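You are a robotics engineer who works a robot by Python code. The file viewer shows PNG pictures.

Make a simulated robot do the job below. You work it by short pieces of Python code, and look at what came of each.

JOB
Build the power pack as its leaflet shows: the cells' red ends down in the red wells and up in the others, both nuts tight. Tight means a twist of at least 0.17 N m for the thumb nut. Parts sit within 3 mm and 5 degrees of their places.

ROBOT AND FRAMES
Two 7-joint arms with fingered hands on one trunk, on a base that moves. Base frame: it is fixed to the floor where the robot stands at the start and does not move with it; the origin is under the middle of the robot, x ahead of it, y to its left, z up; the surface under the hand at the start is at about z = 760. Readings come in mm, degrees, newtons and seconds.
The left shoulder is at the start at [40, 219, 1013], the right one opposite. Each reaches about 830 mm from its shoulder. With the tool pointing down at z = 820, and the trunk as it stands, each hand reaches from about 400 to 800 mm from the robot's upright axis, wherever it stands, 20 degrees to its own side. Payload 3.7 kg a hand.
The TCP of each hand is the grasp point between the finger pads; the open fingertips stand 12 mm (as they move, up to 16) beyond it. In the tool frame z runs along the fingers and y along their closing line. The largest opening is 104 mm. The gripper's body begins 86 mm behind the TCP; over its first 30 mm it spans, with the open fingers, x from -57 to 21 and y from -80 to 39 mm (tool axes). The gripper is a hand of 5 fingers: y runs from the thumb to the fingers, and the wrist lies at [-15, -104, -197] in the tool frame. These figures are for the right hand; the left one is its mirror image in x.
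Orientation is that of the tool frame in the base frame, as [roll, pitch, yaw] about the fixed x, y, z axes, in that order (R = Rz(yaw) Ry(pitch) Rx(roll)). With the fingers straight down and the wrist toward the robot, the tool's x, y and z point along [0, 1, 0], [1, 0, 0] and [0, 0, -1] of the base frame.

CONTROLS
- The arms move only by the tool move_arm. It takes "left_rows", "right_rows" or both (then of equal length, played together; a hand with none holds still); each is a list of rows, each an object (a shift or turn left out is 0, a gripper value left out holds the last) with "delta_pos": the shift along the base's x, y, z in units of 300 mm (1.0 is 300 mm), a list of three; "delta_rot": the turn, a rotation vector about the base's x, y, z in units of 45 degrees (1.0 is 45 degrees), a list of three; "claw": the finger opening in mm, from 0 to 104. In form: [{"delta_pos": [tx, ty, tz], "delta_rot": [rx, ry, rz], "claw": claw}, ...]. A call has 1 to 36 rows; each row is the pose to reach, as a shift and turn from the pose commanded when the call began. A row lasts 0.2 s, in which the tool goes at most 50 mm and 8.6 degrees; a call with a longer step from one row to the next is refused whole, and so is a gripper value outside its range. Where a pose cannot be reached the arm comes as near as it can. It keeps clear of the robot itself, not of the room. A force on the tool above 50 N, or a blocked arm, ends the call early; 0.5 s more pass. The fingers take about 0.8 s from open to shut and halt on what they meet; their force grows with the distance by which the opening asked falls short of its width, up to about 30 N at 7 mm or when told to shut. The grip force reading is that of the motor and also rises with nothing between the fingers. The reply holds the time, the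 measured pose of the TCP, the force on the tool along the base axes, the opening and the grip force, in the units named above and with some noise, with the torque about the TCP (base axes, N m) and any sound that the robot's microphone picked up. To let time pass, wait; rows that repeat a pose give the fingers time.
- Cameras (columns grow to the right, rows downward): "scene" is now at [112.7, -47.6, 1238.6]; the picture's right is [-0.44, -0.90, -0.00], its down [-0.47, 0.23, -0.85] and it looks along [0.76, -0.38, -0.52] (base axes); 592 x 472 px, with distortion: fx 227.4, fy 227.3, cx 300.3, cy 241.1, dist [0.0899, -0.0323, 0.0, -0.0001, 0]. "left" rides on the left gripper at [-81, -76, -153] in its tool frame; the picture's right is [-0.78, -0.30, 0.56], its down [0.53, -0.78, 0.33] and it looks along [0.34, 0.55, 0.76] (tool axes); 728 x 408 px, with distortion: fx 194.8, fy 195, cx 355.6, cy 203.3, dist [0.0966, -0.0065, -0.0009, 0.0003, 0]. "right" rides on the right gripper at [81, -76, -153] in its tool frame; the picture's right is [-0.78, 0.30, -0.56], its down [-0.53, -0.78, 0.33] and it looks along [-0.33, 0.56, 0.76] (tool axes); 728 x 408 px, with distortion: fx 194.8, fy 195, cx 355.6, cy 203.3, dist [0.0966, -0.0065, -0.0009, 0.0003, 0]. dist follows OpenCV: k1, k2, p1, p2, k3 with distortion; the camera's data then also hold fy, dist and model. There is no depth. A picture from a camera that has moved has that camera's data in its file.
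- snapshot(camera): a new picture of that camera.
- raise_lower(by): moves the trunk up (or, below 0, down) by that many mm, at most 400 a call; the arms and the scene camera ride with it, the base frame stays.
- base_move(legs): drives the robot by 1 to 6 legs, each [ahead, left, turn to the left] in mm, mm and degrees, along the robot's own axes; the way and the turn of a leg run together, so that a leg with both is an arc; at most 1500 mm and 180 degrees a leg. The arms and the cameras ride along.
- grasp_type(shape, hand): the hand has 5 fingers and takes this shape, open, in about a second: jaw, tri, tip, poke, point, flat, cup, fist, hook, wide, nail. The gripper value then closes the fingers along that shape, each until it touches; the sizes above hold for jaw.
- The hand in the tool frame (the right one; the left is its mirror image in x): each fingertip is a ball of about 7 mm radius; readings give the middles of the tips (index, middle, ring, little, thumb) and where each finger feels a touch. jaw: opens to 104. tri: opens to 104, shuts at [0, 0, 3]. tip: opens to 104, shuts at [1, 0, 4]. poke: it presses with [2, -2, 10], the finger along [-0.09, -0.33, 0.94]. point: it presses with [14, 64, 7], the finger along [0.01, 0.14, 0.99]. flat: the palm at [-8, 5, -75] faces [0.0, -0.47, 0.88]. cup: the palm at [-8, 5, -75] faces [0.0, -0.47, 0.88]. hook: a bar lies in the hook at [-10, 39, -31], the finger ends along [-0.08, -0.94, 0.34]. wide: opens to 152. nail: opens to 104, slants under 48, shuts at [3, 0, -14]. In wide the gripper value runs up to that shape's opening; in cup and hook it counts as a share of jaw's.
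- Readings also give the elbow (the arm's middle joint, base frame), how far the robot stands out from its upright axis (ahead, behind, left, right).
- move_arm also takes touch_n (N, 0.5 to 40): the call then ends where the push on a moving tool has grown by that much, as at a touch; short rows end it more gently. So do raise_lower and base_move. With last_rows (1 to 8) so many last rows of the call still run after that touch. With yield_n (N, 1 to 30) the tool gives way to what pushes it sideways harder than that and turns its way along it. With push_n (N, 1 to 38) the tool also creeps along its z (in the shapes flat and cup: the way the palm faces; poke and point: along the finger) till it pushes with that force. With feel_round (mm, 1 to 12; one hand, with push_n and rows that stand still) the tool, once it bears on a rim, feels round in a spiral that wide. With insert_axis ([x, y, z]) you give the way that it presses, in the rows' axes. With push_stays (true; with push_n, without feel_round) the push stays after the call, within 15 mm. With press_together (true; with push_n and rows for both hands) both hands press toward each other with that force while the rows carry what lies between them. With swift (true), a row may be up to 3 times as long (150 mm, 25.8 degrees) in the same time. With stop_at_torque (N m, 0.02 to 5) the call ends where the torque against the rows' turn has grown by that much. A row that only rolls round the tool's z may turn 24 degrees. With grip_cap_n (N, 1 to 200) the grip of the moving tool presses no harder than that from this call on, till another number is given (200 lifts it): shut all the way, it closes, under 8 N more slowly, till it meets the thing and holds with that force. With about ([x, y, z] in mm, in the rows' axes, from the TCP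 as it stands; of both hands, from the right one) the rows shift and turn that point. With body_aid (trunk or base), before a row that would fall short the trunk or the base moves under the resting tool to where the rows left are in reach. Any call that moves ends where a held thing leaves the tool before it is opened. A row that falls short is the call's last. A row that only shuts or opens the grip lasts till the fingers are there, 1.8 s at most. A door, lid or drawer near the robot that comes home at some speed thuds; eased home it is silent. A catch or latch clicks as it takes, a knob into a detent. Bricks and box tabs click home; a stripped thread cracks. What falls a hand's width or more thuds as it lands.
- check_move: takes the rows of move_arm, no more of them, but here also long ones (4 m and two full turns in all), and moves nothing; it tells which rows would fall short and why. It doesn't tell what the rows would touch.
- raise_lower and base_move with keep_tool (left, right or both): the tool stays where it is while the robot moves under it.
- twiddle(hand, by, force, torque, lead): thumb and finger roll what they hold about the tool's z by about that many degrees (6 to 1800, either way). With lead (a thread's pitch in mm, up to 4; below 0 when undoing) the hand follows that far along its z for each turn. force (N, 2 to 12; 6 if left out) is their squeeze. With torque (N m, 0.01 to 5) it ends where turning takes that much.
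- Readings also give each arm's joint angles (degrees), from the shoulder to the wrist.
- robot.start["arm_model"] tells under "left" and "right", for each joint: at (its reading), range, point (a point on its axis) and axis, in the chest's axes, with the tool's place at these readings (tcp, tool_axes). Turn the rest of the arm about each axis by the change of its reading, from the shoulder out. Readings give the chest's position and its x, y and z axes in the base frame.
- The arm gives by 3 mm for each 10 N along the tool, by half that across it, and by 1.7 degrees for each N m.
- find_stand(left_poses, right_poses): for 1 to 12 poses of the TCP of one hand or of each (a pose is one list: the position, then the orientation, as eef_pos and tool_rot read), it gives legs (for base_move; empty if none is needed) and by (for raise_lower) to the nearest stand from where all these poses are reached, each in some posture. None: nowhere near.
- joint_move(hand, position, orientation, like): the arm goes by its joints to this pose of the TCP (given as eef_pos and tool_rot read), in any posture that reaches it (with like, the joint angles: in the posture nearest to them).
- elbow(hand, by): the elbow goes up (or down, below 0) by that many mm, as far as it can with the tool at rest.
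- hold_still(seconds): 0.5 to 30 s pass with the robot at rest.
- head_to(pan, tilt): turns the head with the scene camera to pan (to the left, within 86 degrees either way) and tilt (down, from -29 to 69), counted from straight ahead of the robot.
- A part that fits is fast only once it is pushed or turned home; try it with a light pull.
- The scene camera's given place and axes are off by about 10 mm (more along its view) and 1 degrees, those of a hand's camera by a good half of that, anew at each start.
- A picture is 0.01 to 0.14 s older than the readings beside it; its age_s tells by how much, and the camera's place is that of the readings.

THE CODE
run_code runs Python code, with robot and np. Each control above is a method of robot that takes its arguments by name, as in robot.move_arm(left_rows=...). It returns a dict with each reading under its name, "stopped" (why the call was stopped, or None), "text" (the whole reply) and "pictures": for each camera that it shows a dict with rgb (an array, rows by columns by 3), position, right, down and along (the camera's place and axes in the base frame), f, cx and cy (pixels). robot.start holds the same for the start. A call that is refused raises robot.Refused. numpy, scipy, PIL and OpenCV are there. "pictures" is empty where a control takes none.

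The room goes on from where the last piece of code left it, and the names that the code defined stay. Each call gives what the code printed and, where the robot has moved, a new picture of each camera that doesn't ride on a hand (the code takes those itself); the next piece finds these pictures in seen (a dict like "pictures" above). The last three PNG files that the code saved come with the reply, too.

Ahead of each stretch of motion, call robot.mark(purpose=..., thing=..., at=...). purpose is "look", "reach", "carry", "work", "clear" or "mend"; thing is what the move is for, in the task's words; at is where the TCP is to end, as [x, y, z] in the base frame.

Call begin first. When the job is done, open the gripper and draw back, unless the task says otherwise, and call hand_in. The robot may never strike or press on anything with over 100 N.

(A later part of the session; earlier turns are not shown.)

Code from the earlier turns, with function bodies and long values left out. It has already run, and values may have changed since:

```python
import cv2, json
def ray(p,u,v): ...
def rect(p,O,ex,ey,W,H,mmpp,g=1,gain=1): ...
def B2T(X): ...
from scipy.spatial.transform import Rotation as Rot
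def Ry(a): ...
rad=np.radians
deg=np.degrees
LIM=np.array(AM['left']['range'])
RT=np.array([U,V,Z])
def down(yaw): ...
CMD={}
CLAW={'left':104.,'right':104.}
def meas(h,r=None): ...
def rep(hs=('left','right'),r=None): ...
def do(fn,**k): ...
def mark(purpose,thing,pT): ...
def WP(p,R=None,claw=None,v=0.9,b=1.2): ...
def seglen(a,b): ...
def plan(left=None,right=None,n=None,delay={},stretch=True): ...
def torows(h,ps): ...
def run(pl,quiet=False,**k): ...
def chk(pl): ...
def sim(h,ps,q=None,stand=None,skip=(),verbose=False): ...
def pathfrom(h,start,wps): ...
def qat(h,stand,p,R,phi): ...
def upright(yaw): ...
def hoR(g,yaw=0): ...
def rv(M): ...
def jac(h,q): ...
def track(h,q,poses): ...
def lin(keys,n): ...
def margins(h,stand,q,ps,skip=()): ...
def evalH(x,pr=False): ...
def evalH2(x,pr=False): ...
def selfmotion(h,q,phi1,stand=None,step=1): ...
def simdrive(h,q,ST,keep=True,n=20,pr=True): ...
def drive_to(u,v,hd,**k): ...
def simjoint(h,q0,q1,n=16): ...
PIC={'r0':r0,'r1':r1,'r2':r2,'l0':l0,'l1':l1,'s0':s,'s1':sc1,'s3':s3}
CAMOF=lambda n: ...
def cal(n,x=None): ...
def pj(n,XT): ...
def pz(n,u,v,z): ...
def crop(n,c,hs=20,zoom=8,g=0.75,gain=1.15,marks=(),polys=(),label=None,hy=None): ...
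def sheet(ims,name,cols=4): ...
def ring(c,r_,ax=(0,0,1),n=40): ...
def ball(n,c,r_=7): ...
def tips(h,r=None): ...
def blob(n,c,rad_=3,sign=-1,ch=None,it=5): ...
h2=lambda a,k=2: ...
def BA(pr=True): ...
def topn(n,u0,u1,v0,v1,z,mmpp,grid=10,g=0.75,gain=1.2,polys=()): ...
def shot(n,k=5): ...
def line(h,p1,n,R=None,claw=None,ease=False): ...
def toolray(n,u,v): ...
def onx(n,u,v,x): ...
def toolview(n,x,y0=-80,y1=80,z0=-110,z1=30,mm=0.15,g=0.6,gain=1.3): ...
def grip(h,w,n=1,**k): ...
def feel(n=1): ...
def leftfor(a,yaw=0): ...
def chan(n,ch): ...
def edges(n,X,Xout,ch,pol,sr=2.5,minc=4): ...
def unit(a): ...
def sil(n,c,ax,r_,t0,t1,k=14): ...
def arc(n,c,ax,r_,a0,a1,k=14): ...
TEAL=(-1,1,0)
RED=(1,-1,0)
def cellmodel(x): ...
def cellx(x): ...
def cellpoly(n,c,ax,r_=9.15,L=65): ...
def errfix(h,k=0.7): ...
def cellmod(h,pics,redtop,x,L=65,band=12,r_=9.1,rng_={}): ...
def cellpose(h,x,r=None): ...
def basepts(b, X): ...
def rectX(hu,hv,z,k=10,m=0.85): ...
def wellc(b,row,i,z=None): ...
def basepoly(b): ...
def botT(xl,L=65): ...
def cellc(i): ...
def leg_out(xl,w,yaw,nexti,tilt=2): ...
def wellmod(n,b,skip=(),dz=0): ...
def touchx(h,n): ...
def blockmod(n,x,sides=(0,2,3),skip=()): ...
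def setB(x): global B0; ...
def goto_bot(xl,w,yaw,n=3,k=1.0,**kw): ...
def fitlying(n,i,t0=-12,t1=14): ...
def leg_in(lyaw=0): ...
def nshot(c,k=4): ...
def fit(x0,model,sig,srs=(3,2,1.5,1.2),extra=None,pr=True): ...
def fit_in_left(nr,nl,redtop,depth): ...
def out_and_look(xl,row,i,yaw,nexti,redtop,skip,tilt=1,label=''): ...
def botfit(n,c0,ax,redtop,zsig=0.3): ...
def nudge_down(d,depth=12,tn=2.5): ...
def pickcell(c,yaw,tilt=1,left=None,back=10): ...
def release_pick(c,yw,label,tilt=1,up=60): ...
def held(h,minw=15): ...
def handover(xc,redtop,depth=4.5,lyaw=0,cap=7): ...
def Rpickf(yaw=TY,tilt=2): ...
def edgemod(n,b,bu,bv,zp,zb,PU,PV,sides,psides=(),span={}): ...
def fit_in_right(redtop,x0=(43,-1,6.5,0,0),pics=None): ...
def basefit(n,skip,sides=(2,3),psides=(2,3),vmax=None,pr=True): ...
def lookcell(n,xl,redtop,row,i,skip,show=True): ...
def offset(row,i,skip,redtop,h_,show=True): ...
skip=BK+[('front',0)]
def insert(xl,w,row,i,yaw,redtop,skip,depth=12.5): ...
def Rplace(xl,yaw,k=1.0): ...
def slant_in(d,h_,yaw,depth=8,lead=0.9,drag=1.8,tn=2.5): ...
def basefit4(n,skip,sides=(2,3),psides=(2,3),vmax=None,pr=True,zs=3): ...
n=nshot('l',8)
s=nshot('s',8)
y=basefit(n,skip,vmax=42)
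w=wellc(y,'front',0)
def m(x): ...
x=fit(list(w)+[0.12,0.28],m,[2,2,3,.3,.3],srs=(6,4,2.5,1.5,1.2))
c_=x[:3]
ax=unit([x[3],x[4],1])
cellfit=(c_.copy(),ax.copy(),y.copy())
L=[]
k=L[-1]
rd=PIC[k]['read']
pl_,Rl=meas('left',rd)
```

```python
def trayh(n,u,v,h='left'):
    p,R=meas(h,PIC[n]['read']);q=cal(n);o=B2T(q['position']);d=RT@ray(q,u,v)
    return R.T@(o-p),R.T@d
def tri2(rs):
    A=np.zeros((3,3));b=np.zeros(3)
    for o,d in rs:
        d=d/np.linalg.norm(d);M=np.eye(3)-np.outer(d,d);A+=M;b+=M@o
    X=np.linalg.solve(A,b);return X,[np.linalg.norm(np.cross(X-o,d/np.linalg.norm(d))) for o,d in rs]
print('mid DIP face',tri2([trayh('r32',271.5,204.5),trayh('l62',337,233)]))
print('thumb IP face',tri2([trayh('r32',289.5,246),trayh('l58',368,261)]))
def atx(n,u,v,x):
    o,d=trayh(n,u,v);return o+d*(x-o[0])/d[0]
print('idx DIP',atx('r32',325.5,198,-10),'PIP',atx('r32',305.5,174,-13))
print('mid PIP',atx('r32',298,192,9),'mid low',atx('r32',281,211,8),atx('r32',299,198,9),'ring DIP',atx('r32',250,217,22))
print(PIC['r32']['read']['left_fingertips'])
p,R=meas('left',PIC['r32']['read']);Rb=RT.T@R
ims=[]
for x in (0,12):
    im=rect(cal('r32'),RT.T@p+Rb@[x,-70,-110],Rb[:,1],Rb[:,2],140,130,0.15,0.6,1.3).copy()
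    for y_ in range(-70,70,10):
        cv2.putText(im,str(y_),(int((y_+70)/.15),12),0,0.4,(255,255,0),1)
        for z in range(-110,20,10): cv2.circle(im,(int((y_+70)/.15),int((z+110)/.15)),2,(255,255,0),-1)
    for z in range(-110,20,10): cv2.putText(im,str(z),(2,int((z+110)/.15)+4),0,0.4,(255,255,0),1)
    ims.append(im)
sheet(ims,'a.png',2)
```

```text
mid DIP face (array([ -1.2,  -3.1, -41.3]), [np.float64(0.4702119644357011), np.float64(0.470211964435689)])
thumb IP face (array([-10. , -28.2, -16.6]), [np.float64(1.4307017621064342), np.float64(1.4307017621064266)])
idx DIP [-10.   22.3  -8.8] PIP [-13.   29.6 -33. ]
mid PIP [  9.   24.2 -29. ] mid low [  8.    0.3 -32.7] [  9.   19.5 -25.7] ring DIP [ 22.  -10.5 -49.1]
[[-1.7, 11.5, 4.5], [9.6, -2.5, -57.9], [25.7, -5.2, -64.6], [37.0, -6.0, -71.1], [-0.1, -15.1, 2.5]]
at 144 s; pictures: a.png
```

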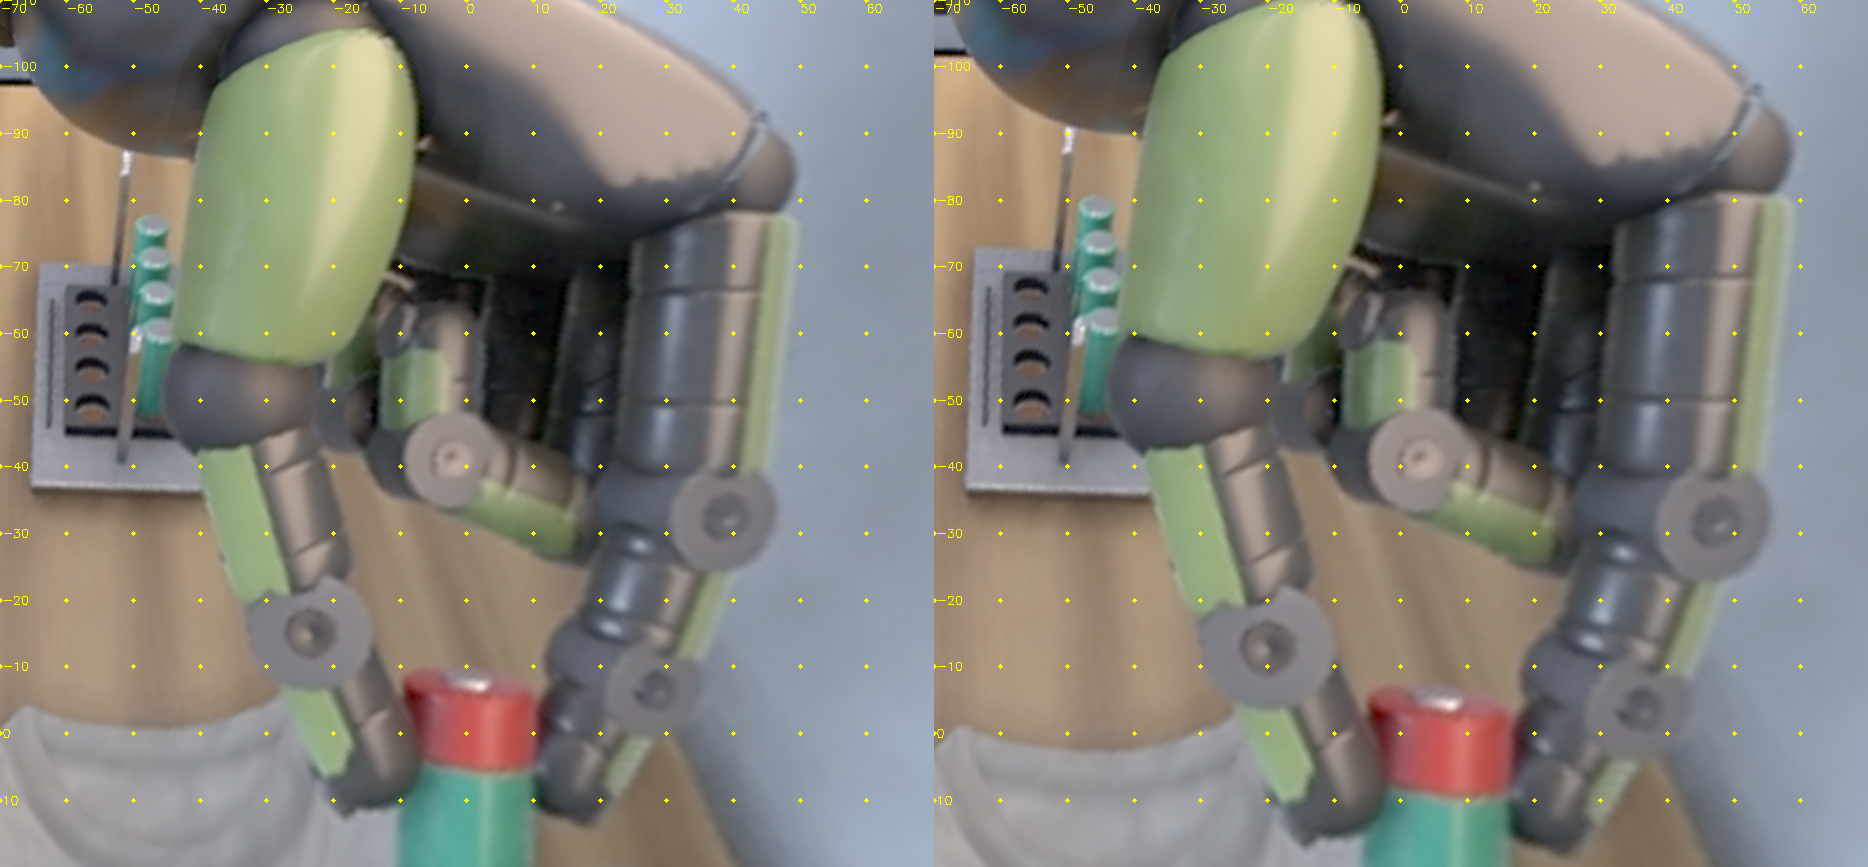

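```python
def handcaps(yi=14.,yt=-16.,h='left'):
    di=yi-11.5;dt=yt+15
    C=[('itip',(-1,yi,4),(-2,yi+9.5,-10),7.3),('idip',(-4.5,yi+9.5,-10),(0,yi+9.5,-10),7.6),('imid',(-2,yi+9.5,-10),(-5,29+di*.6,-34),8),('ipro',(-5,29+di*.6,-34),(-10,33,-82),10),
       ('mdip',(5,-3,-41),(12,-3,-41),7.8),('mmid',(8.5,-3,-41),(9,22,-33.5),8.3),('mpip',(6,22,-33.5),(12,22,-33.5),8.6),('mpro',(9,22,-33.5),(10,30,-82),9.5),
       ('rmid',(24,-7,-49),(26,17,-39),8.5),('rpro',(26,17,-39),(28,26,-85),9.5),('lmid',(38,-8,-56),(42,12,-48),8.5),
       ('ttip',(0,yt,2.5),(-1,yt-10,-16),7.6),('tip_',(-3,yt-10,-16),(1,yt-10,-16),9.5),('tpro',(-1,yt-10,-16),(-3,-36+dt*.4,-50),10.5),('tmet',(-3,-36+dt*.4,-52),(-5,-30,-100),18)]
    s=np.array([1 if h=='left' else -1,1,1.])
    N=[];Pp=[];Rr=[]
    for nme,a,b,r_ in C:
        a=np.array(a)*s;b=np.array(b)*s;k=max(2,int(np.linalg.norm(b-a)/2.5)+1)
        for t in np.linspace(0,1,k): N.append(nme);Pp.append(a+(b-a)*t);Rr.append(r_)
    return N,np.array(Pp),np.array(Rr)
def cyld(P_,c,r_,z1):
    dr=np.hypot(P_[:,0]-c[0],P_[:,1]-c[1])-r_;dz=P_[:,2]-z1
    return np.where((dr>0)&(dz>0),np.hypot(dr,dz),np.maximum(dr,dz))
def handclear(p,R,obs,HC):
    N,Pp,Rr=HC;W=p+Pp@R.T;best_=(1e9,'','')
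    for nme,c,r_,z1 in obs:
        d=cyld(W,c,r_,z1)-Rr;i=d.argmin()
        if d[i]<best_[0]: best_=(float(d[i]),nme,N[i])
    return best_
def obsbase(b,front=()):
    o=[('postL',basepts(b,np.array([[0,69.7,0.]]))[0],2.5,863),('postR',basepts(b,np.array([[0,-69.7,0.]]))[0],2.5,863)]
    o+=[('b%d'%i,wellc(b,'back',i),9.1,835.5) for i in range(4)]+[('f%d'%i,wellc(b,'front',i),9.1,835.5) for i in front]
    return o
yb=cellfit[2];OB=obsbase(yb);w=wellc(yb,'front',0);print(OB[0],OB[2])
n='l62'
x=fit(list(w[:2])+[777.6,0.33,0.29],m,[2,2,0.3,.3,.3],srs=(2.5,1.5,1.2));f0=x[:3];ax0=unit([x[3],x[4],1]);print(f0-w,f0+ax0*65,deg(np.arccos(ax0[2])),deg(np.arctan2(ax0[1],ax0[0])))
def toolfor(f,ax,psi,rho,g,yc=-1.0):
    R=leftfor(ax,psi)@Ry(rad(rho));con=f+ax*(65-g-3.5);return con-R@[-0.5,yc,3.5],R
def axof(t,az): return np.array([np.sin(rad(t))*np.cos(rad(az)),np.sin(rad(t))*np.sin(rad(az)),np.cos(rad(t))])
HCc=handcaps();HCo=handcaps(19,-21)
for t,fz,HC_ in ((23.5,777.6,HCo),(18,777.2,HCc),(12,777,HCc),(6,776.5,HCc),(0,776,HCc),(-4,774,HCc),(-4,774,HCo)):
    print('tilt',t)
    for rho in (-20,-10,0,10,20):
        print('  rho',rho,['%d:%.1f%s/%s'%((psi,)+handclear(*toolfor(np.r_[f0[:2],fz],axof(t,41),psi,rho,2.5),OB,HC_)) for psi in (0,15,30,45,60)])
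```

```text
('postL', array([637.7, 553.6,   0. ]), 2.5, 863) ('b0', array([652.2, 525.7, 780.6]), 9.1, 835.5)
fit [621.64, 525.56, 777.54, 0.33, 0.29] sd [0.29, 0.2, 0.3, 0.01, 0.01] n 59/78 med 0.21
[-0.9 -0.6 -3.1] [641.  542.8 837.1] 23.502502016542078 41.61752487466998
tilt 23.5
  rho -20 ['0:-2.1b0/itip', '15:2.6b0/itip', '30:5.2postL/mdip', '45:3.1postL/mdip', '60:1.3postL/itip']
  rho -10 ['0:-2.1b0/itip', '15:2.6b0/itip', '30:3.8postL/mdip', '45:2.5postL/mmid', '60:1.2postL/itip']
  rho 0 ['0:-2.1b0/itip', '15:2.6b0/itip', '30:4.3postL/mmid', '45:3.6postL/mmid', '60:1.1postL/itip']
  rho 10 ['0:-2.0b0/itip', '15:2.7b0/itip', '30:6.9postL/mdip', '45:4.8postL/itip', '60:1.0postL/itip']
  rho 20 ['0:-1.9b0/itip', '15:2.7b0/itip', '30:7.3b0/itip', '45:4.7postL/itip', '60:0.9postL/itip']
tilt 18
  rho -20 ['0:-5.8b0/itip', '15:-1.9b0/itip', '30:2.1b0/itip', '45:0.4postL/itip', '60:-3.9postL/itip']
  rho -10 ['0:-5.7b0/itip', '15:-1.8b0/itip', '30:0.6postL/mmid', '45:0.1postL/mmid', '60:-3.6postL/itip']
  rho 0 ['0:-5.7b0/itip', '15:-1.8b0/itip', '30:1.7postL/mmid', '45:0.4postL/itip', '60:-3.7postL/itip']
  rho 10 ['0:-6.1b0/itip', '15:-1.7b0/itip', '30:2.3b0/itip', '45:0.3postL/itip', '60:-3.8postL/itip']
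  rho 20 ['0:-6.8b0/itip', '15:-2.1b0/itip', '30:2.3b0/itip', '45:0.2postL/itip', '60:-3.9postL/itip']
tilt 12
  rho -20 ['0:-7.4b0/itip', '15:-3.6b0/itip', '30:-0.1postL/mmid', '45:-1.6postL/itip', '60:-6.8postL/itip']
  rho -10 ['0:-7.6b0/itip', '15:-3.6b0/itip', '30:-2.0postL/mmid', '45:-1.4postL/mmid', '60:-5.7postL/itip']
  rho 0 ['0:-7.9b0/itip', '15:-4.1b0/itip', '30:0.2postL/mmid', '45:-1.2postL/mmid', '60:-4.5postL/itip']
  rho 10 ['0:-8.2b0/itip', '15:-4.8b0/itip', '30:0.0b0/itip', '45:0.7postL/itip', '60:-3.8postL/itip']
  rho 20 ['0:-8.4b0/itip', '15:-5.5b0/itip', '30:-0.8b0/itip', '45:0.7postL/itip', '60:-3.1postL/itip']
tilt 6
  rho -20 ['0:-6.3b0/itip', '15:-5.0postL/mmid', '30:-4.6postL/mpip', '45:-6.2postL/idip', '60:-9.4postL/imid']
  rho -10 ['0:-6.4b0/itip', '15:-3.9b0/itip', '30:-4.8postL/mpro', '45:-3.9postL/idip', '60:-9.2postL/idip']
  rho 0 ['0:-6.6b0/itip', '15:-4.3b0/itip', '30:-1.7postL/mpro', '45:-2.9postL/mpro', '60:-8.0postL/idip']
  rho 10 ['0:-6.7b0/itip', '15:-4.8b0/itip', '30:-1.2b0/itip', '45:-0.9postL/mpro', '60:-5.7postL/idip']
  rho 20 ['0:-6.8b0/itip', '15:-5.4b0/itip', '30:-1.9b0/itip', '45:2.6b0/itip', '60:-3.4postL/idip']
tilt 0
  rho -20 ['0:-2.7postL/mpip', '15:-6.1postL/mpip', '30:-3.6postL/mpro', '45:-7.3postL/imid', '60:-3.3postL/imid']
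  rho -10 ['0:-2.3b0/itip', '15:-2.1postL/mpip', '30:-2.3postL/mpro', '45:-3.2postL/imid', '60:-6.6postL/imid']
  rho 0 ['0:-2.3b0/itip', '15:-1.7b0/itip', '30:1.0b0/itip', '45:0.3postL/idip', '60:-5.5postL/imid']
  rho 10 ['0:-2.4b0/itip', '15:-2.1b0/itip', '30:0.4b0/itip', '45:2.2postL/idip', '60:-2.2postL/imid']
  rho 20 ['0:-2.6b0/itip', '15:-2.5b0/itip', '30:-0.3b0/itip', '45:3.4b0/itip', '60:-1.2postL/idip']
tilt -4
  rho -20 ['0:-3.2postL/rpro', '15:-4.6postL/mpip', '30:0.4postL/mpro', '45:-2.2postL/imid', '60:2.0postL/imid']
  rho -10 ['0:0.0postL/rpro', '15:0.3postL/mpip', '30:1.5postL/mpro', '45:0.1postL/imid', '60:-0.6postL/imid']
  rho 0 ['0:0.2b0/itip', '15:0.3b0/itip', '30:2.5b0/itip', '45:3.7postL/imid', '60:-1.2postL/imid']
  rho 10 ['0:0.3b0/itip', '15:-0.2b0/itip', '30:1.7b0/itip', '45:5.3postL/idip', '60:0.7postL/imid']
  rho 20 ['0:0.3b0/itip', '15:-0.7b0/itip', '30:0.8b0/itip', '45:3.7b0/idip', '60:2.7postL/imid']
tilt -4
  rho -20 ['0:-3.9b0/itip', '15:-4.6postL/mpip', '30:0.3postL/imid', '45:-5.6postL/imid', '60:-2.0postL/idip']
  rho -10 ['0:-3.8b0/itip', '15:-3.3b0/itip', '30:0.4b0/itip', '45:-2.4postL/imid', '60:-3.8postL/imid']
  rho 0 ['0:-3.7b0/itip', '15:-3.5b0/itip', '30:-0.2b0/itip', '45:0.1postL/idip', '60:-4.6postL/imid']
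  rho 10 ['0:-3.7b0/itip', '15:-3.9b0/itip', '30:-0.8b0/itip', '45:1.9postL/idip', '60:-2.7postL/imid']
  rho 20 ['0:-3.7b0/itip', '15:-4.3b0/itip', '30:-1.5b0/itip', '45:3.5b0/itip', '60:-2.1postL/idip']
at 144 s; pictures: none, as the robot has not moved
```

```python
pg,Rg=toolfor(f0,ax0,34,10,3.5)
HCo=handcaps(19,-21.5)
p0,R0l=CMD['left']
pre=pg+ax0*14+[-2,-4,26]
wps=[WP(p0+[0,0,42],v=0.5,b=0.5),WP(pre+[-4,-4,6],Rg,25,v=0.8,b=0.3),WP(pre,Rg,v=0.4)]
pl=plan(left=wps)
q=sim('left',pl['left'],verbose=2)
def pathclear(ps,obs,HC_):
    out=[]
    for i in range(len(ps)-1):
        for t in (0,.25,.5,.75):
            p=ps[i][0]+(ps[i+1][0]-ps[i][0])*t;R=Rot.from_rotvec(Rot.from_matrix(ps[i+1][1]@ps[i][1].T).as_rotvec()*t).as_matrix()@ps[i][1]
            out.append(handclear(p,R,obs,HC_)+(i,))
    out.append(handclear(ps[-1][0],ps[-1][1],obs,HC_)+(len(ps)-1,))
    return min(out),out
print([('%.1f'%o[0],o[1],o[2]) for o in pathclear([(p0,R0l)]+pl['left'],OB,HCo)[1][::4]])
ps=[(pre,Rg),(pg+ax0*14,Rg),(pg,Rg)]
print([('%.1f'%o[0],o[1],o[2]) for o in pathclear(ps,OB,HCo)[1]],pg,pre)
chk(pl)
```

```text
0 [620.  527.1 848.3] [ 65  18 -79  55 102 -48 -51] phi 77 95 bin16 err 0.0
    2 [622.  528.2 878.9] [ 70  20 -84  62  96 -46 -32] phi 81 125 bin14 err 0.2
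    4 [625.1 530.  878.8] [ 73  19 -89  64  87 -46 -10] phi 86 130 bin14 err 0.0
    6 [628.2 531.8 878.7] [ 76  16 -94  63  80 -49  10] phi 90 137 bin14 err 0.0
    8 [631.3 533.6 878.7] [ 78  13 -96  60  76 -54  25] phi 92 145 bin14 err 0.0
    10 [634.4 535.3 878.6] [ 80   7 -98  53  75 -61  36] phi 94 154 bin14 err 0.0
    12 [637.5 537.1 878.5] [ 80   1 -99  43  76 -68  43] phi 95 164 bin14 err 0.0
    14 [643.  542.  872.4] [ 79  -5 -99  31  77 -70  42] phi 94 160 table15 err 0.0
 sim left 15 rows: clr 95 bin16 @0 lim 18@14 err 0.2 dq 12 end [79, -5, -99, 31, 77, -70, 42] phi 94
[('5.5', 'b1', 'itip'), ('10.0', 'b0', 'itip'), ('26.4', 'postL', 'ttip'), ('27.9', 'postL', 'ttip'), ('27.3', 'postL', 'itip'), ('24.7', 'postL', 'itip'), ('22.1', 'postL', 'itip'), ('19.7', 'postL', 'itip'), ('17.4', 'postL', 'itip'), ('15.3', 'postL', 'itip'), ('13.3', 'postL', 'itip'), ('11.5', 'postL', 'itip'), ('9.9', 'postL', 'itip'), ('8.6', 'postL', 'itip'), ('7.7', 'postL', 'itip'), ('9.5', 'postL', 'itip')]
[('9.5', 'postL', 'itip'), ('9.8', 'postL', 'itip'), ('10.2', 'postL', 'itip'), ('10.6', 'postL', 'itip'), ('11.1', 'postL', 'itip'), ('10.1', 'postL', 'itip'), ('9.1', 'postL', 'itip'), ('8.2', 'postL', 'itip'), ('5.7', 'postL', 'mdip')] [640.8 542.3 833.6] [643.  542.  872.4]
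15 rows; every row is in reach
at 144 s; pictures: scene
```

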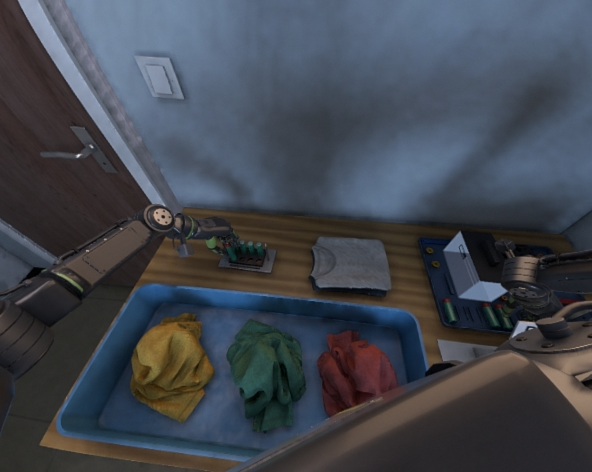

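```python
print(LIM.tolist())
pl2=plan(left=wps+[WP(pg+ax0*14,v=0.3),WP(pg,v=0.2)])
q=sim('left',pl2['left'],verbose=3);chk(pl2)
```

```text
[[-66.0, 170.0], [-23.0, 147.0], [-147.0, 147.0], [2.0, 144.0], [-164.0, 164.0], [-115.0, 115.0], [-172.0, 172.0]]
    0 [620.  527.1 848.9] [ 65  18 -79  55 102 -48 -51] phi 77 95 bin16 err 0.0
    3 [623.7 529.2 878.9] [ 72  20 -87  63  91 -45 -20] phi 84 128 bin14 err 0.0
    6 [628.5 531.9 878.7] [ 77  16 -94  63  80 -49  11] phi 90 138 bin14 err 0.0
    9 [633.3 534.7 878.6] [ 79   9 -97  56  75 -58  32] phi 93 151 bin14 err 0.0
    12 [638.1 537.4 878.4] [ 80  -1 -99  41  76 -69  44] phi 95 166 bin14 err 0.0
    15 [643.5 544.5 843.6] [ 75  -9 -99  22  77 -66  37] phi 94 131 table15 err 0.0
 sim left 17 rows: clr 95 bin16 @0 lim 14@16 err 0.1 dq 12 end [74, -9, -99, 22, 76, -65, 38] phi 94
17 rows; every row is in reach
at 144 s; pictures: scene
```

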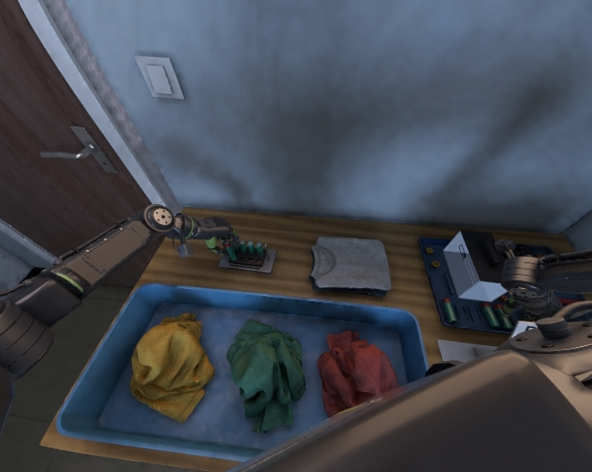

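```python
def grasp_lean(f,ax,psi=34,rho=7,g=4,less=3.5):
    t=deg(np.arccos(ax[2]));az=deg(np.arctan2(ax[1],ax[0]));R=leftfor(axof(t-less,az),psi)@Ry(rad(rho));con=f+ax*(65-g-3.5);return con-R@[-0.5,-1,3.5],R
pg,Rg=grasp_lean(f0,ax0)
pre=pg+ax0*14+[-2,-4,18]
print(handclear(pg,Rg,OB,HCo),handclear(pre,Rg,OB,HCo))
wps=[WP(p0+[0,0,42],v=0.5,b=0.5),WP(pre+[-6,-6,14],Rg,25,v=0.8,b=0.3),WP(pre,Rg,v=0.4)]
pl=plan(left=wps);sim('left',pl['left']);print(pathclear([(p0,R0l)]+pl['left'],OB,HCo)[0])
mark('mend','leaning cell',pg)
r=run(pl)
n=nshot('l',6)
sheet([crop(n,(375,235),80,8,hy=55,g=0.55,gain=1.4,polys=cellpoly(n,f0+ax0*65,ax0)+[pj(n,P_) for P_ in basepoly(yb)])],'a.png',1)
```

```text
(3.7926919729359323, 'postL', 'mmid') (9.61552343897058, 'postL', 'itip')
 sim left 15 rows: clr 95 bin16 @0 lim 23@14 err 0.2 dq 12 end [78, 0, -98, 41, 72, -67, 50] phi 94
(5.456619621330103, 'b1', 'itip', 0)
t 147.3 chest [ 125.3  231.3 1229.8] hd 28.6 ["left joints allow a turn about the tool's z of: [50.0, -20.0]"]
  left [643.5 542.9 864.6] err [0.9 1.  0.5] [0.2 0.1 0.4] F [-0.1 -0.7  0.7] w 25.3 g 0.1 | q [77, 0, -97, 42, 70, -67, 50] phi 92 clr 154 table15
at 147 s; pictures: scene, a.png
```

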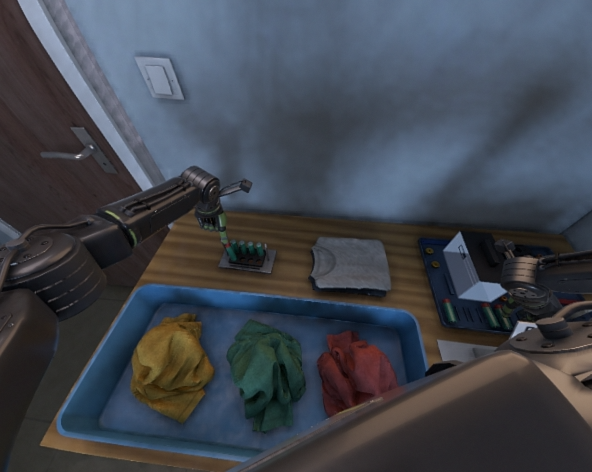

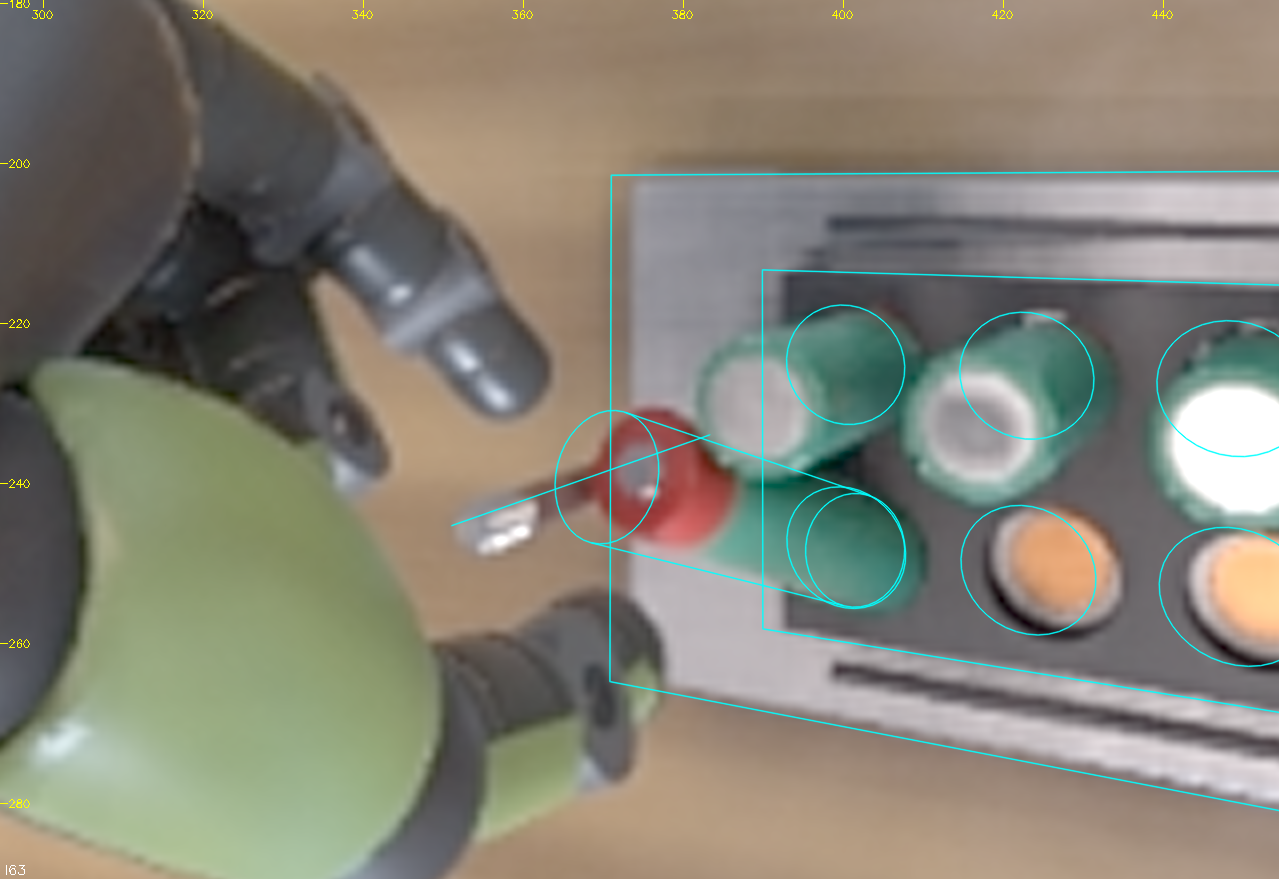

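```python
def basefitG(n,skip,sides,psides,x0=(635.6,482.1,-0.72,0),span={},zs=3,pr=True,srs=(4,2.5,1.5,1)):
    def m(x):
        dz=x[3]
        return blockmod(n,np.r_[x[:3],780.6+dz,14.87,14.01,9.72,30,56],(),skip)+edgemod(n,x[:3],30,56,771+dz,780.6+dz,46.3,88.4,sides,psides,span)
    return fit(x0,m,[3,3,.15,zs],srs=srs,pr=pr)
n='l63'
y2=basefitG(n,skip,(2,3),(0,1,2,3),(636.5,480.6,-0.72,0))
y1=basefit4('l62',skip,vmax=42)
def m2(x):
    o=[]
    for n,y in (('l62',y1),('l63',y2)):
        c=wellc(y[:3],'front',0)+[0,0,y[3]]+np.array(x[:3]);ax=unit([x[3],x[4],1])
        if n=='l62':
            o+=[(n,X,Xo,TEAL,1,6) for X,Xo in sil(n,c,ax,9.1,4,50,16)]
        else:
            o+=[(n,X,Xo,TEAL,1,6) for X,Xo in sil(n,c,ax,9.1,4,50,16)]
            o.append((n,*arc(n,c+ax*64.7,ax,8.8,110,250),RED,1,8))
        o+=[(n,X,Xo,RED,1,6) for X,Xo in sil(n,c,ax,9.1,56,63,4)]
        X,Xo=arc(n,c+ax*54,ax,9.1,-60,60);o.append((n,X,X-ax,RED,1,15))
        X,Xo=arc(n,c+ax*0.3,ax,9.0,-88,88,24);o.append((n,X,Xo,TEAL,1,5))
    return o
x=fit([-0.9,-0.6,-3,0.33,0.27],m2,[2,2,2,.3,.3],srs=(3,2.5,1.5,1.2))
f1=wellc(y2[:3],'front',0)+[0,0,y2[3]]+x[:3];ax1=unit([x[3],x[4],1]);print(f1,f1+ax1*65,deg(np.arccos(ax1[2])),deg(np.arctan2(ax1[1],ax1[0])))
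sheet([crop(n,(420,235),100,7,hy=60,g=0.55,gain=1.4,polys=cellpoly(n,f1+ax1*65,ax1)+[pj(n,P_+[0,0,y2[3]]) for P_ in basepoly(y2[:3])])],'a.png',1)
```

```text
fit [636.3, 480.56, -0.86, -0.4] sd [0.14, 0.09, 0.1, 0.43] n 120/132 med 0.15
fit [636.75, 483.96, -0.73, 0.17] sd [0.48, 0.44, 0.13, 0.91] n 77/89 med 0.12
fit [-1.18, -0.35, -4.03, 0.36, 0.28] sd [0.16, 0.15, 0.23, 0.0, 0.01] n 138/170 med 0.23
[620.9 522.5 776.2] [642.  538.8 835.5] 24.213395291922357 37.776907689530894
at 147 s; pictures: a.png
```

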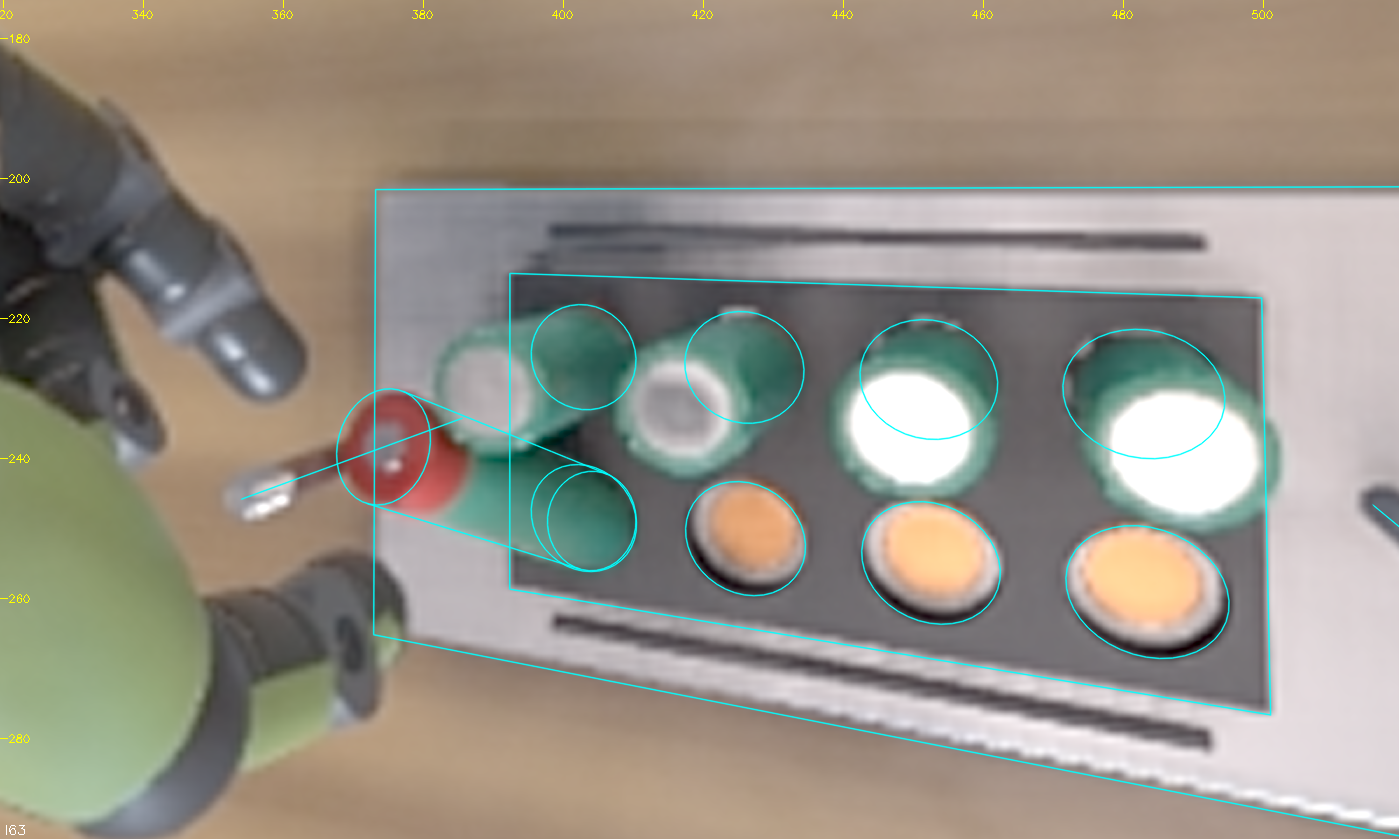

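```python
OB=obsbase(y2[:3])
pg,Rg2=grasp_lean(f1+[0,-0.5,0],ax1,g=4.5,rho=8,less=3.5)
e=CMD['left'][0]-meas('left')[0]
print(pg,e,handclear(pg,Rg2,OB,HCo))
pl=plan(left=[WP(pg+ax1*13+e,Rg2,v=0.3,b=0.15),WP(pg+e,Rg2,v=0.15)])
print(pathclear([(x[0]-e,x[1]) for x in [CMD['left']]+pl['left']],OB,HCo)[0])
r=run(pl,touch_n=3)
n=nshot('l',6)
y3=basefitG(n,skip,(2,3),(0,2,3),y2)
f2=f1+y3[[0,1,3]]-y2[[0,1,3]];p,R=meas('left');print('cell top in tool',R.T@(f2+ax1*65-p),'contact',R.T@(f2+ax1*57-p))
sheet([crop(n,(365,240),50,12,hy=35,g=0.55,gain=1.4,polys=cellpoly(n,f2+ax1*65,ax1))],'a.png',1)
```

```text
[641.1 537.6 831.1] [-0.9 -1.  -0.5] (3.4638041314263672, 'postL', 'mdip')
(3.4638041314263672, 'postL', 'mdip', 4)
t 149.2 chest [ 125.3  231.1 1229.8] hd 28.6 ["left joints allow a turn about the tool's z of: [40.0, -10.0]"]
  left [642.2 537.7 831.4] err [1.9 1.2 0.8] [0.4 0.2 0. ] F [0.  0.9 0.4] w 25.3 g 0.1 | q [74, -5, -97, 32, 69, -66, 46] phi 91 clr 120 table15
fit [635.47, 481.1, -0.82, -0.32] sd [0.16, 0.08, 0.1, 0.44] n 104/118 med 0.2
cell top in tool [ 2.3 -1.4 -3.6] contact [ 1.1 -1.9  4.3]
at 149 s; pictures: scene, a.png
```

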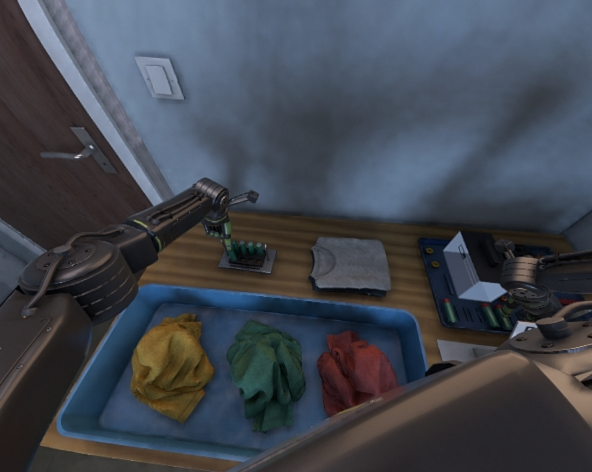

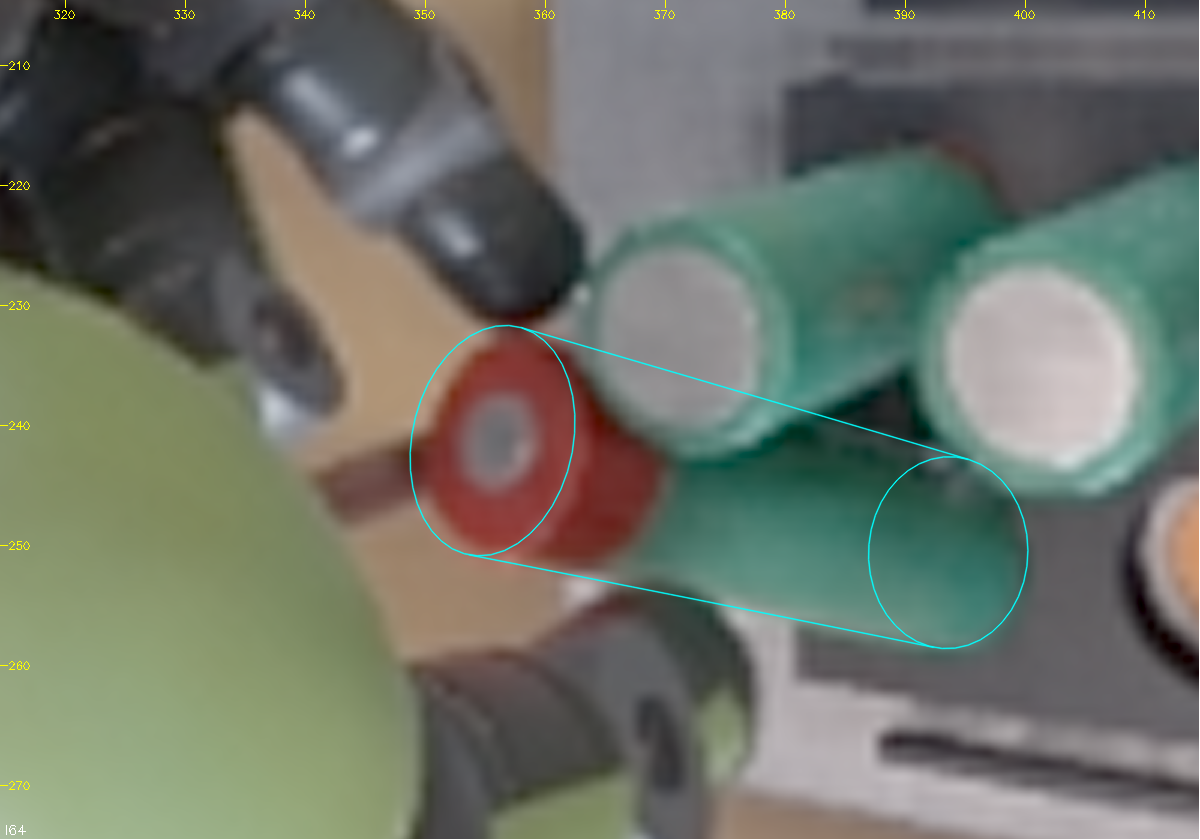

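```python
r=grip('left',0,grip_cap_n=7);print(held('left'),r['left_fingertips'])
n=nshot('l',6)
sheet([crop(n,(365,240),50,12,hy=35,g=0.55,gain=1.4)],'a.png',1)
```

```text
t 150.5 chest [ 125.3  231.1 1229.8] hd 28.6 ['left_mean force: [0.0, 0.08, 0.38]', 'left_touch: [[0.0, 8.8, 3.6], -, -, -, [-1.4, -7.9, 3.3]]', 'right_mean force: [0.14, 0.01, 0.12]', "left joints allow a turn about the tool's z of: [40.0, -10.0]"]
  left [640.8 538.  828.4] err [ 0.6  1.5 -2.2] [0.4 0.2 0. ] F [-1.3  0.5  0.3] w 15.4 g 6.8 | q [74, -5, -97, 32, 69, -66, 46] phi 91 clr 120 table15
True [[-0.3, 13.7, 4.4], [7.9, -3.5, -52.1], [25.4, -6.9, -60.4], [36.1, -7.9, -65.3], [-0.2, -14.0, 2.7]]
at 151 s; pictures: scene, a.png
```

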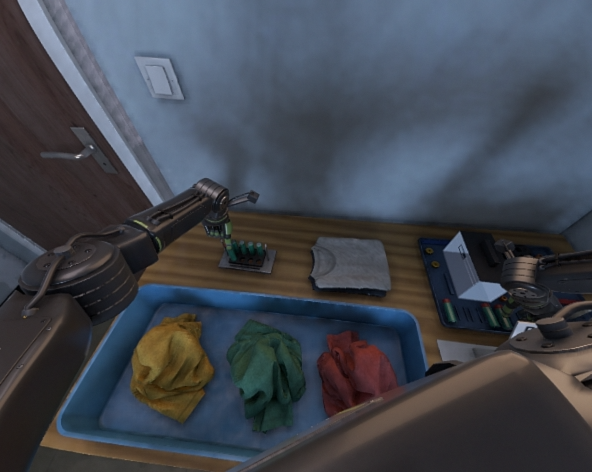

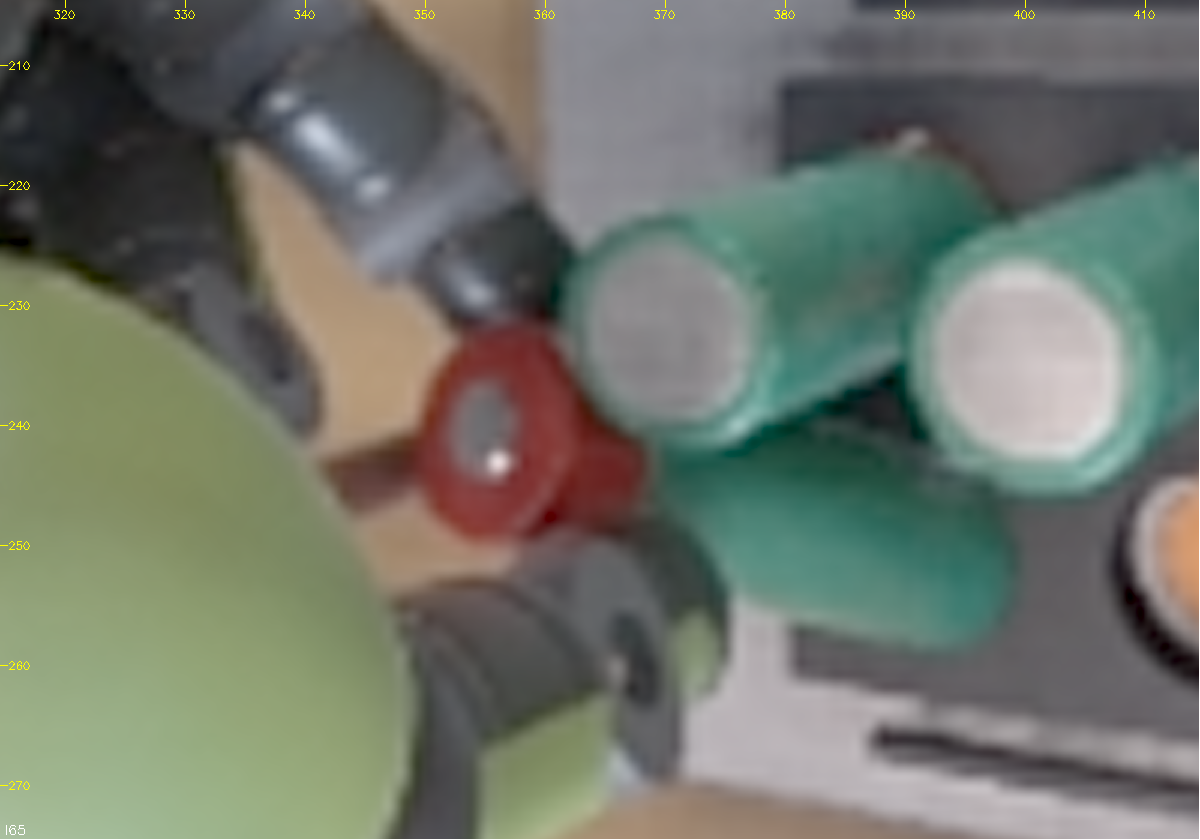

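```python
def Rtilt(xl,yaw,th,az):
    a=unit([-xl[3],-xl[4],-1]);R=down(yaw);t=axof(th,az);w=np.cross(R@a,t)
    return Rot.from_rotvec(w/max(np.linalg.norm(w),1e-9)*np.arcsin(np.linalg.norm(w))).as_matrix()@R
def tcpfor(xl,R,foot): return np.array(foot,float)-R@botT(xl)
n='l65';y3=basefitG(n,skip,(2,3),(0,2,3),y2);p,R=meas('left')
f2=f1+y3[[0,1,3]]-y2[[0,1,3]];a=R.T@ax1;t_=R.T@(f2+ax1*65-p);print(t_,a)
xl=np.r_[t_[0]-1.0,t_[1],t_[2],a[0]/a[2],a[1]/a[2]];print(xl)
OB=obsbase(y3[:3]);w3=wellc(y3[:3],'front',3)
for yaw in (35,43,50):
  for az in (-90,-115,-137):
    o=[]
    for th,z,HC_ in ((8,783,HCc),(8,777,HCc),(4,773,HCc),(4,773,handcaps(17.5,-19))):
        R=Rtilt(xl,yaw,th,az);o.append('%.1f%s/%s'%handclear(tcpfor(xl,R,np.r_[w3[:2],z]),R,OB,HC_))
    print(yaw,az,o)
```

```text
fit [635.66, 480.01, -0.83, -0.33] sd [0.16, 0.08, 0.09, 0.43] n 109/118 med 0.23
[ 0.7 -2.  -6.8] [ 0.1  0.1 -1. ]
[-0.3 -2.  -6.8 -0.2 -0.1]
35 -90 ['1.2b3/itip', '-1.9b3/itip', '-2.3b3/itip', '-3.1b3/itip']
35 -115 ['4.6b3/itip', '1.9b3/itip', '-0.5b3/itip', '-1.3b3/itip']
35 -137 ['7.3b3/itip', '4.9b3/itip', '1.2b3/itip', '0.4b3/itip']
43 -90 ['3.0b3/itip', '0.3b3/itip', '0.4b3/itip', '0.3b3/itip']
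43 -115 ['6.5b3/itip', '4.0b3/itip', '1.8b3/idip', '2.0b3/itip']
43 -137 ['9.2b3/itip', '7.1b3/itip', '3.1b3/idip', '3.5b3/idip']
50 -90 ['4.9b3/itip', '2.4b3/itip', '2.3b3/idip', '2.4b2/itip']
50 -115 ['8.3b3/itip', '6.1b3/itip', '3.8b3/idip', '3.6b2/itip']
50 -137 ['11.0b3/itip', '9.2b3/itip', '5.3b3/idip', '3.9b2/idip']
at 151 s; pictures: none, as the robot has not moved
```

```python
pc,Rc0=CMD['left'];e=pc-meas('left')[0];p,R=meas('left');fnow=p+R@botT(xl);print(fnow,f2,e)
TH_,AZ_,YW=8,-122,47
bias=-axof(90,AZ_)*1.3
def key(foot,th,az,yaw,ee=e,**k):
    R=Rtilt(xl,yaw,th,az);return WP(tcpfor(xl,R,foot)+ee,R,**k)
w0=wellc(y3[:3],'front',0)
wps=[WP(pc+ax1*9+[-1.2,-1,0],v=0.2,b=0.1),key(np.r_[w0[:2]+[1,0],797],17,38,32,v=0.5,b=0.4),key(np.r_[w0[:2]+[-2,-14],803],3,20,32,e*0.5,v=0.7,b=0.6),key(np.r_[w3[:2]+[0,8],801],TH_,AZ_,YW,e*0,v=0.7,b=0.2),key(np.r_[w3[:2],792]+bias,TH_,AZ_,YW,e*0,v=0.3)]
pl=plan(left=wps);sim('left',pl['left'])
ps=[(x[0]-e*0.7,x[1]) for x in [CMD['left']]+pl['left']]
print([('%.1f'%o[0],o[1],o[2]) for o in pathclear(ps,OB,HCc)[1][::2]])
def cellclear(p,R,obs):
    W=p+(xl[:3]+np.outer(np.linspace(2,63,14),unit([xl[3],xl[4],1])))@R.T
    return min((float((cyld(W,c,r_,z1)-9.1).min()),nme) for nme,c,r_,z1 in obs)
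print([('%.1f%s'%cellclear(*x,OB),np.round(x[0]+x[1]@botT(xl)).tolist()) for x in ps])
```

```text
[620.8 521.1 776.1] [620.3 521.9 776.3] [-0.6 -1.5  2.2]
 sim left 9 rows: clr 87 bin14 @8 lim 12@8 err 0.1 dq 12 end [74, -11, -110, 64, 36, -89, 106] phi 96
[('2.1', 'postL', 'mdip'), ('5.7', 'b0', 'itip'), ('6.2', 'b0', 'itip'), ('5.1', 'b0', 'itip'), ('4.5', 'b0', 'itip'), ('4.4', 'b0', 'itip'), ('6.4', 'postL', 'itip'), ('7.7', 'b0', 'itip'), ('9.8', 'b0', 'itip'), ('11.8', 'b0', 'itip'), ('14.7', 'b0', 'itip'), ('16.0', 'b1', 'itip'), ('15.6', 'b1', 'itip'), ('17.2', 'b1', 'itip'), ('17.3', 'b2', 'itip'), ('16.8', 'b2', 'itip'), ('18.4', 'b2', 'itip'), ('15.9', 'b3', 'itip'), ('11.6', 'b3', 'itip')]
[('-0.4b0', [621.0, 520.0, 777.0]), ('-0.5b0', [622.0, 522.0, 786.0]), ('1.1b0', [622.0, 522.0, 793.0]), ('3.8b0', [622.0, 519.0, 798.0]), ('8.5b0', [621.0, 514.0, 800.0]), ('12.8b1', [620.0, 504.0, 802.0]), ('13.5b1', [620.0, 485.0, 801.0]), ('11.7b2', [621.0, 466.0, 800.0]), ('13.1b3', [621.0, 449.0, 799.0]), ('10.6b3', [621.0, 440.0, 790.0])]
at 151 s; pictures: none, as the robot has not moved
```

```python
pl=plan(left=wps,n=12)
mark('carry','cell into its front well',pl['left'][-1][0]-[0,0,18])
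r=run(pl);print(held('left'))
n=nshot('l',6)
ct,ax=cellpose('left',xl)
sheet([crop(n,(385,235),80,8,hy=55,g=0.55,gain=1.4,polys=cellpoly(n,ct,ax)+[pj(n,P_) for P_ in basepoly(y3[:3])])],'a.png',1)
```

```text
t 153.4 chest [ 126.2  229.4 1229.4] hd 28.6 ['left_touch: [[-0.4, 9.0, 3.2], -, -, -, [-0.1, -7.9, 2.9]]', "left joints allow a turn about the tool's z of: [140.0, -20.0]"]
  left [617.2 435.9 848.6] err [-0.1  0.9 -1.6] [ 0.2  0.1 -0. ] F [-0.5 -0.9  0.1] w 15.4 g 7.2 | q [66, -9, -98, 65, 23, -93, 98] phi 81 clr 86 bin14
True
at 153 s; pictures: scene, a.png
```

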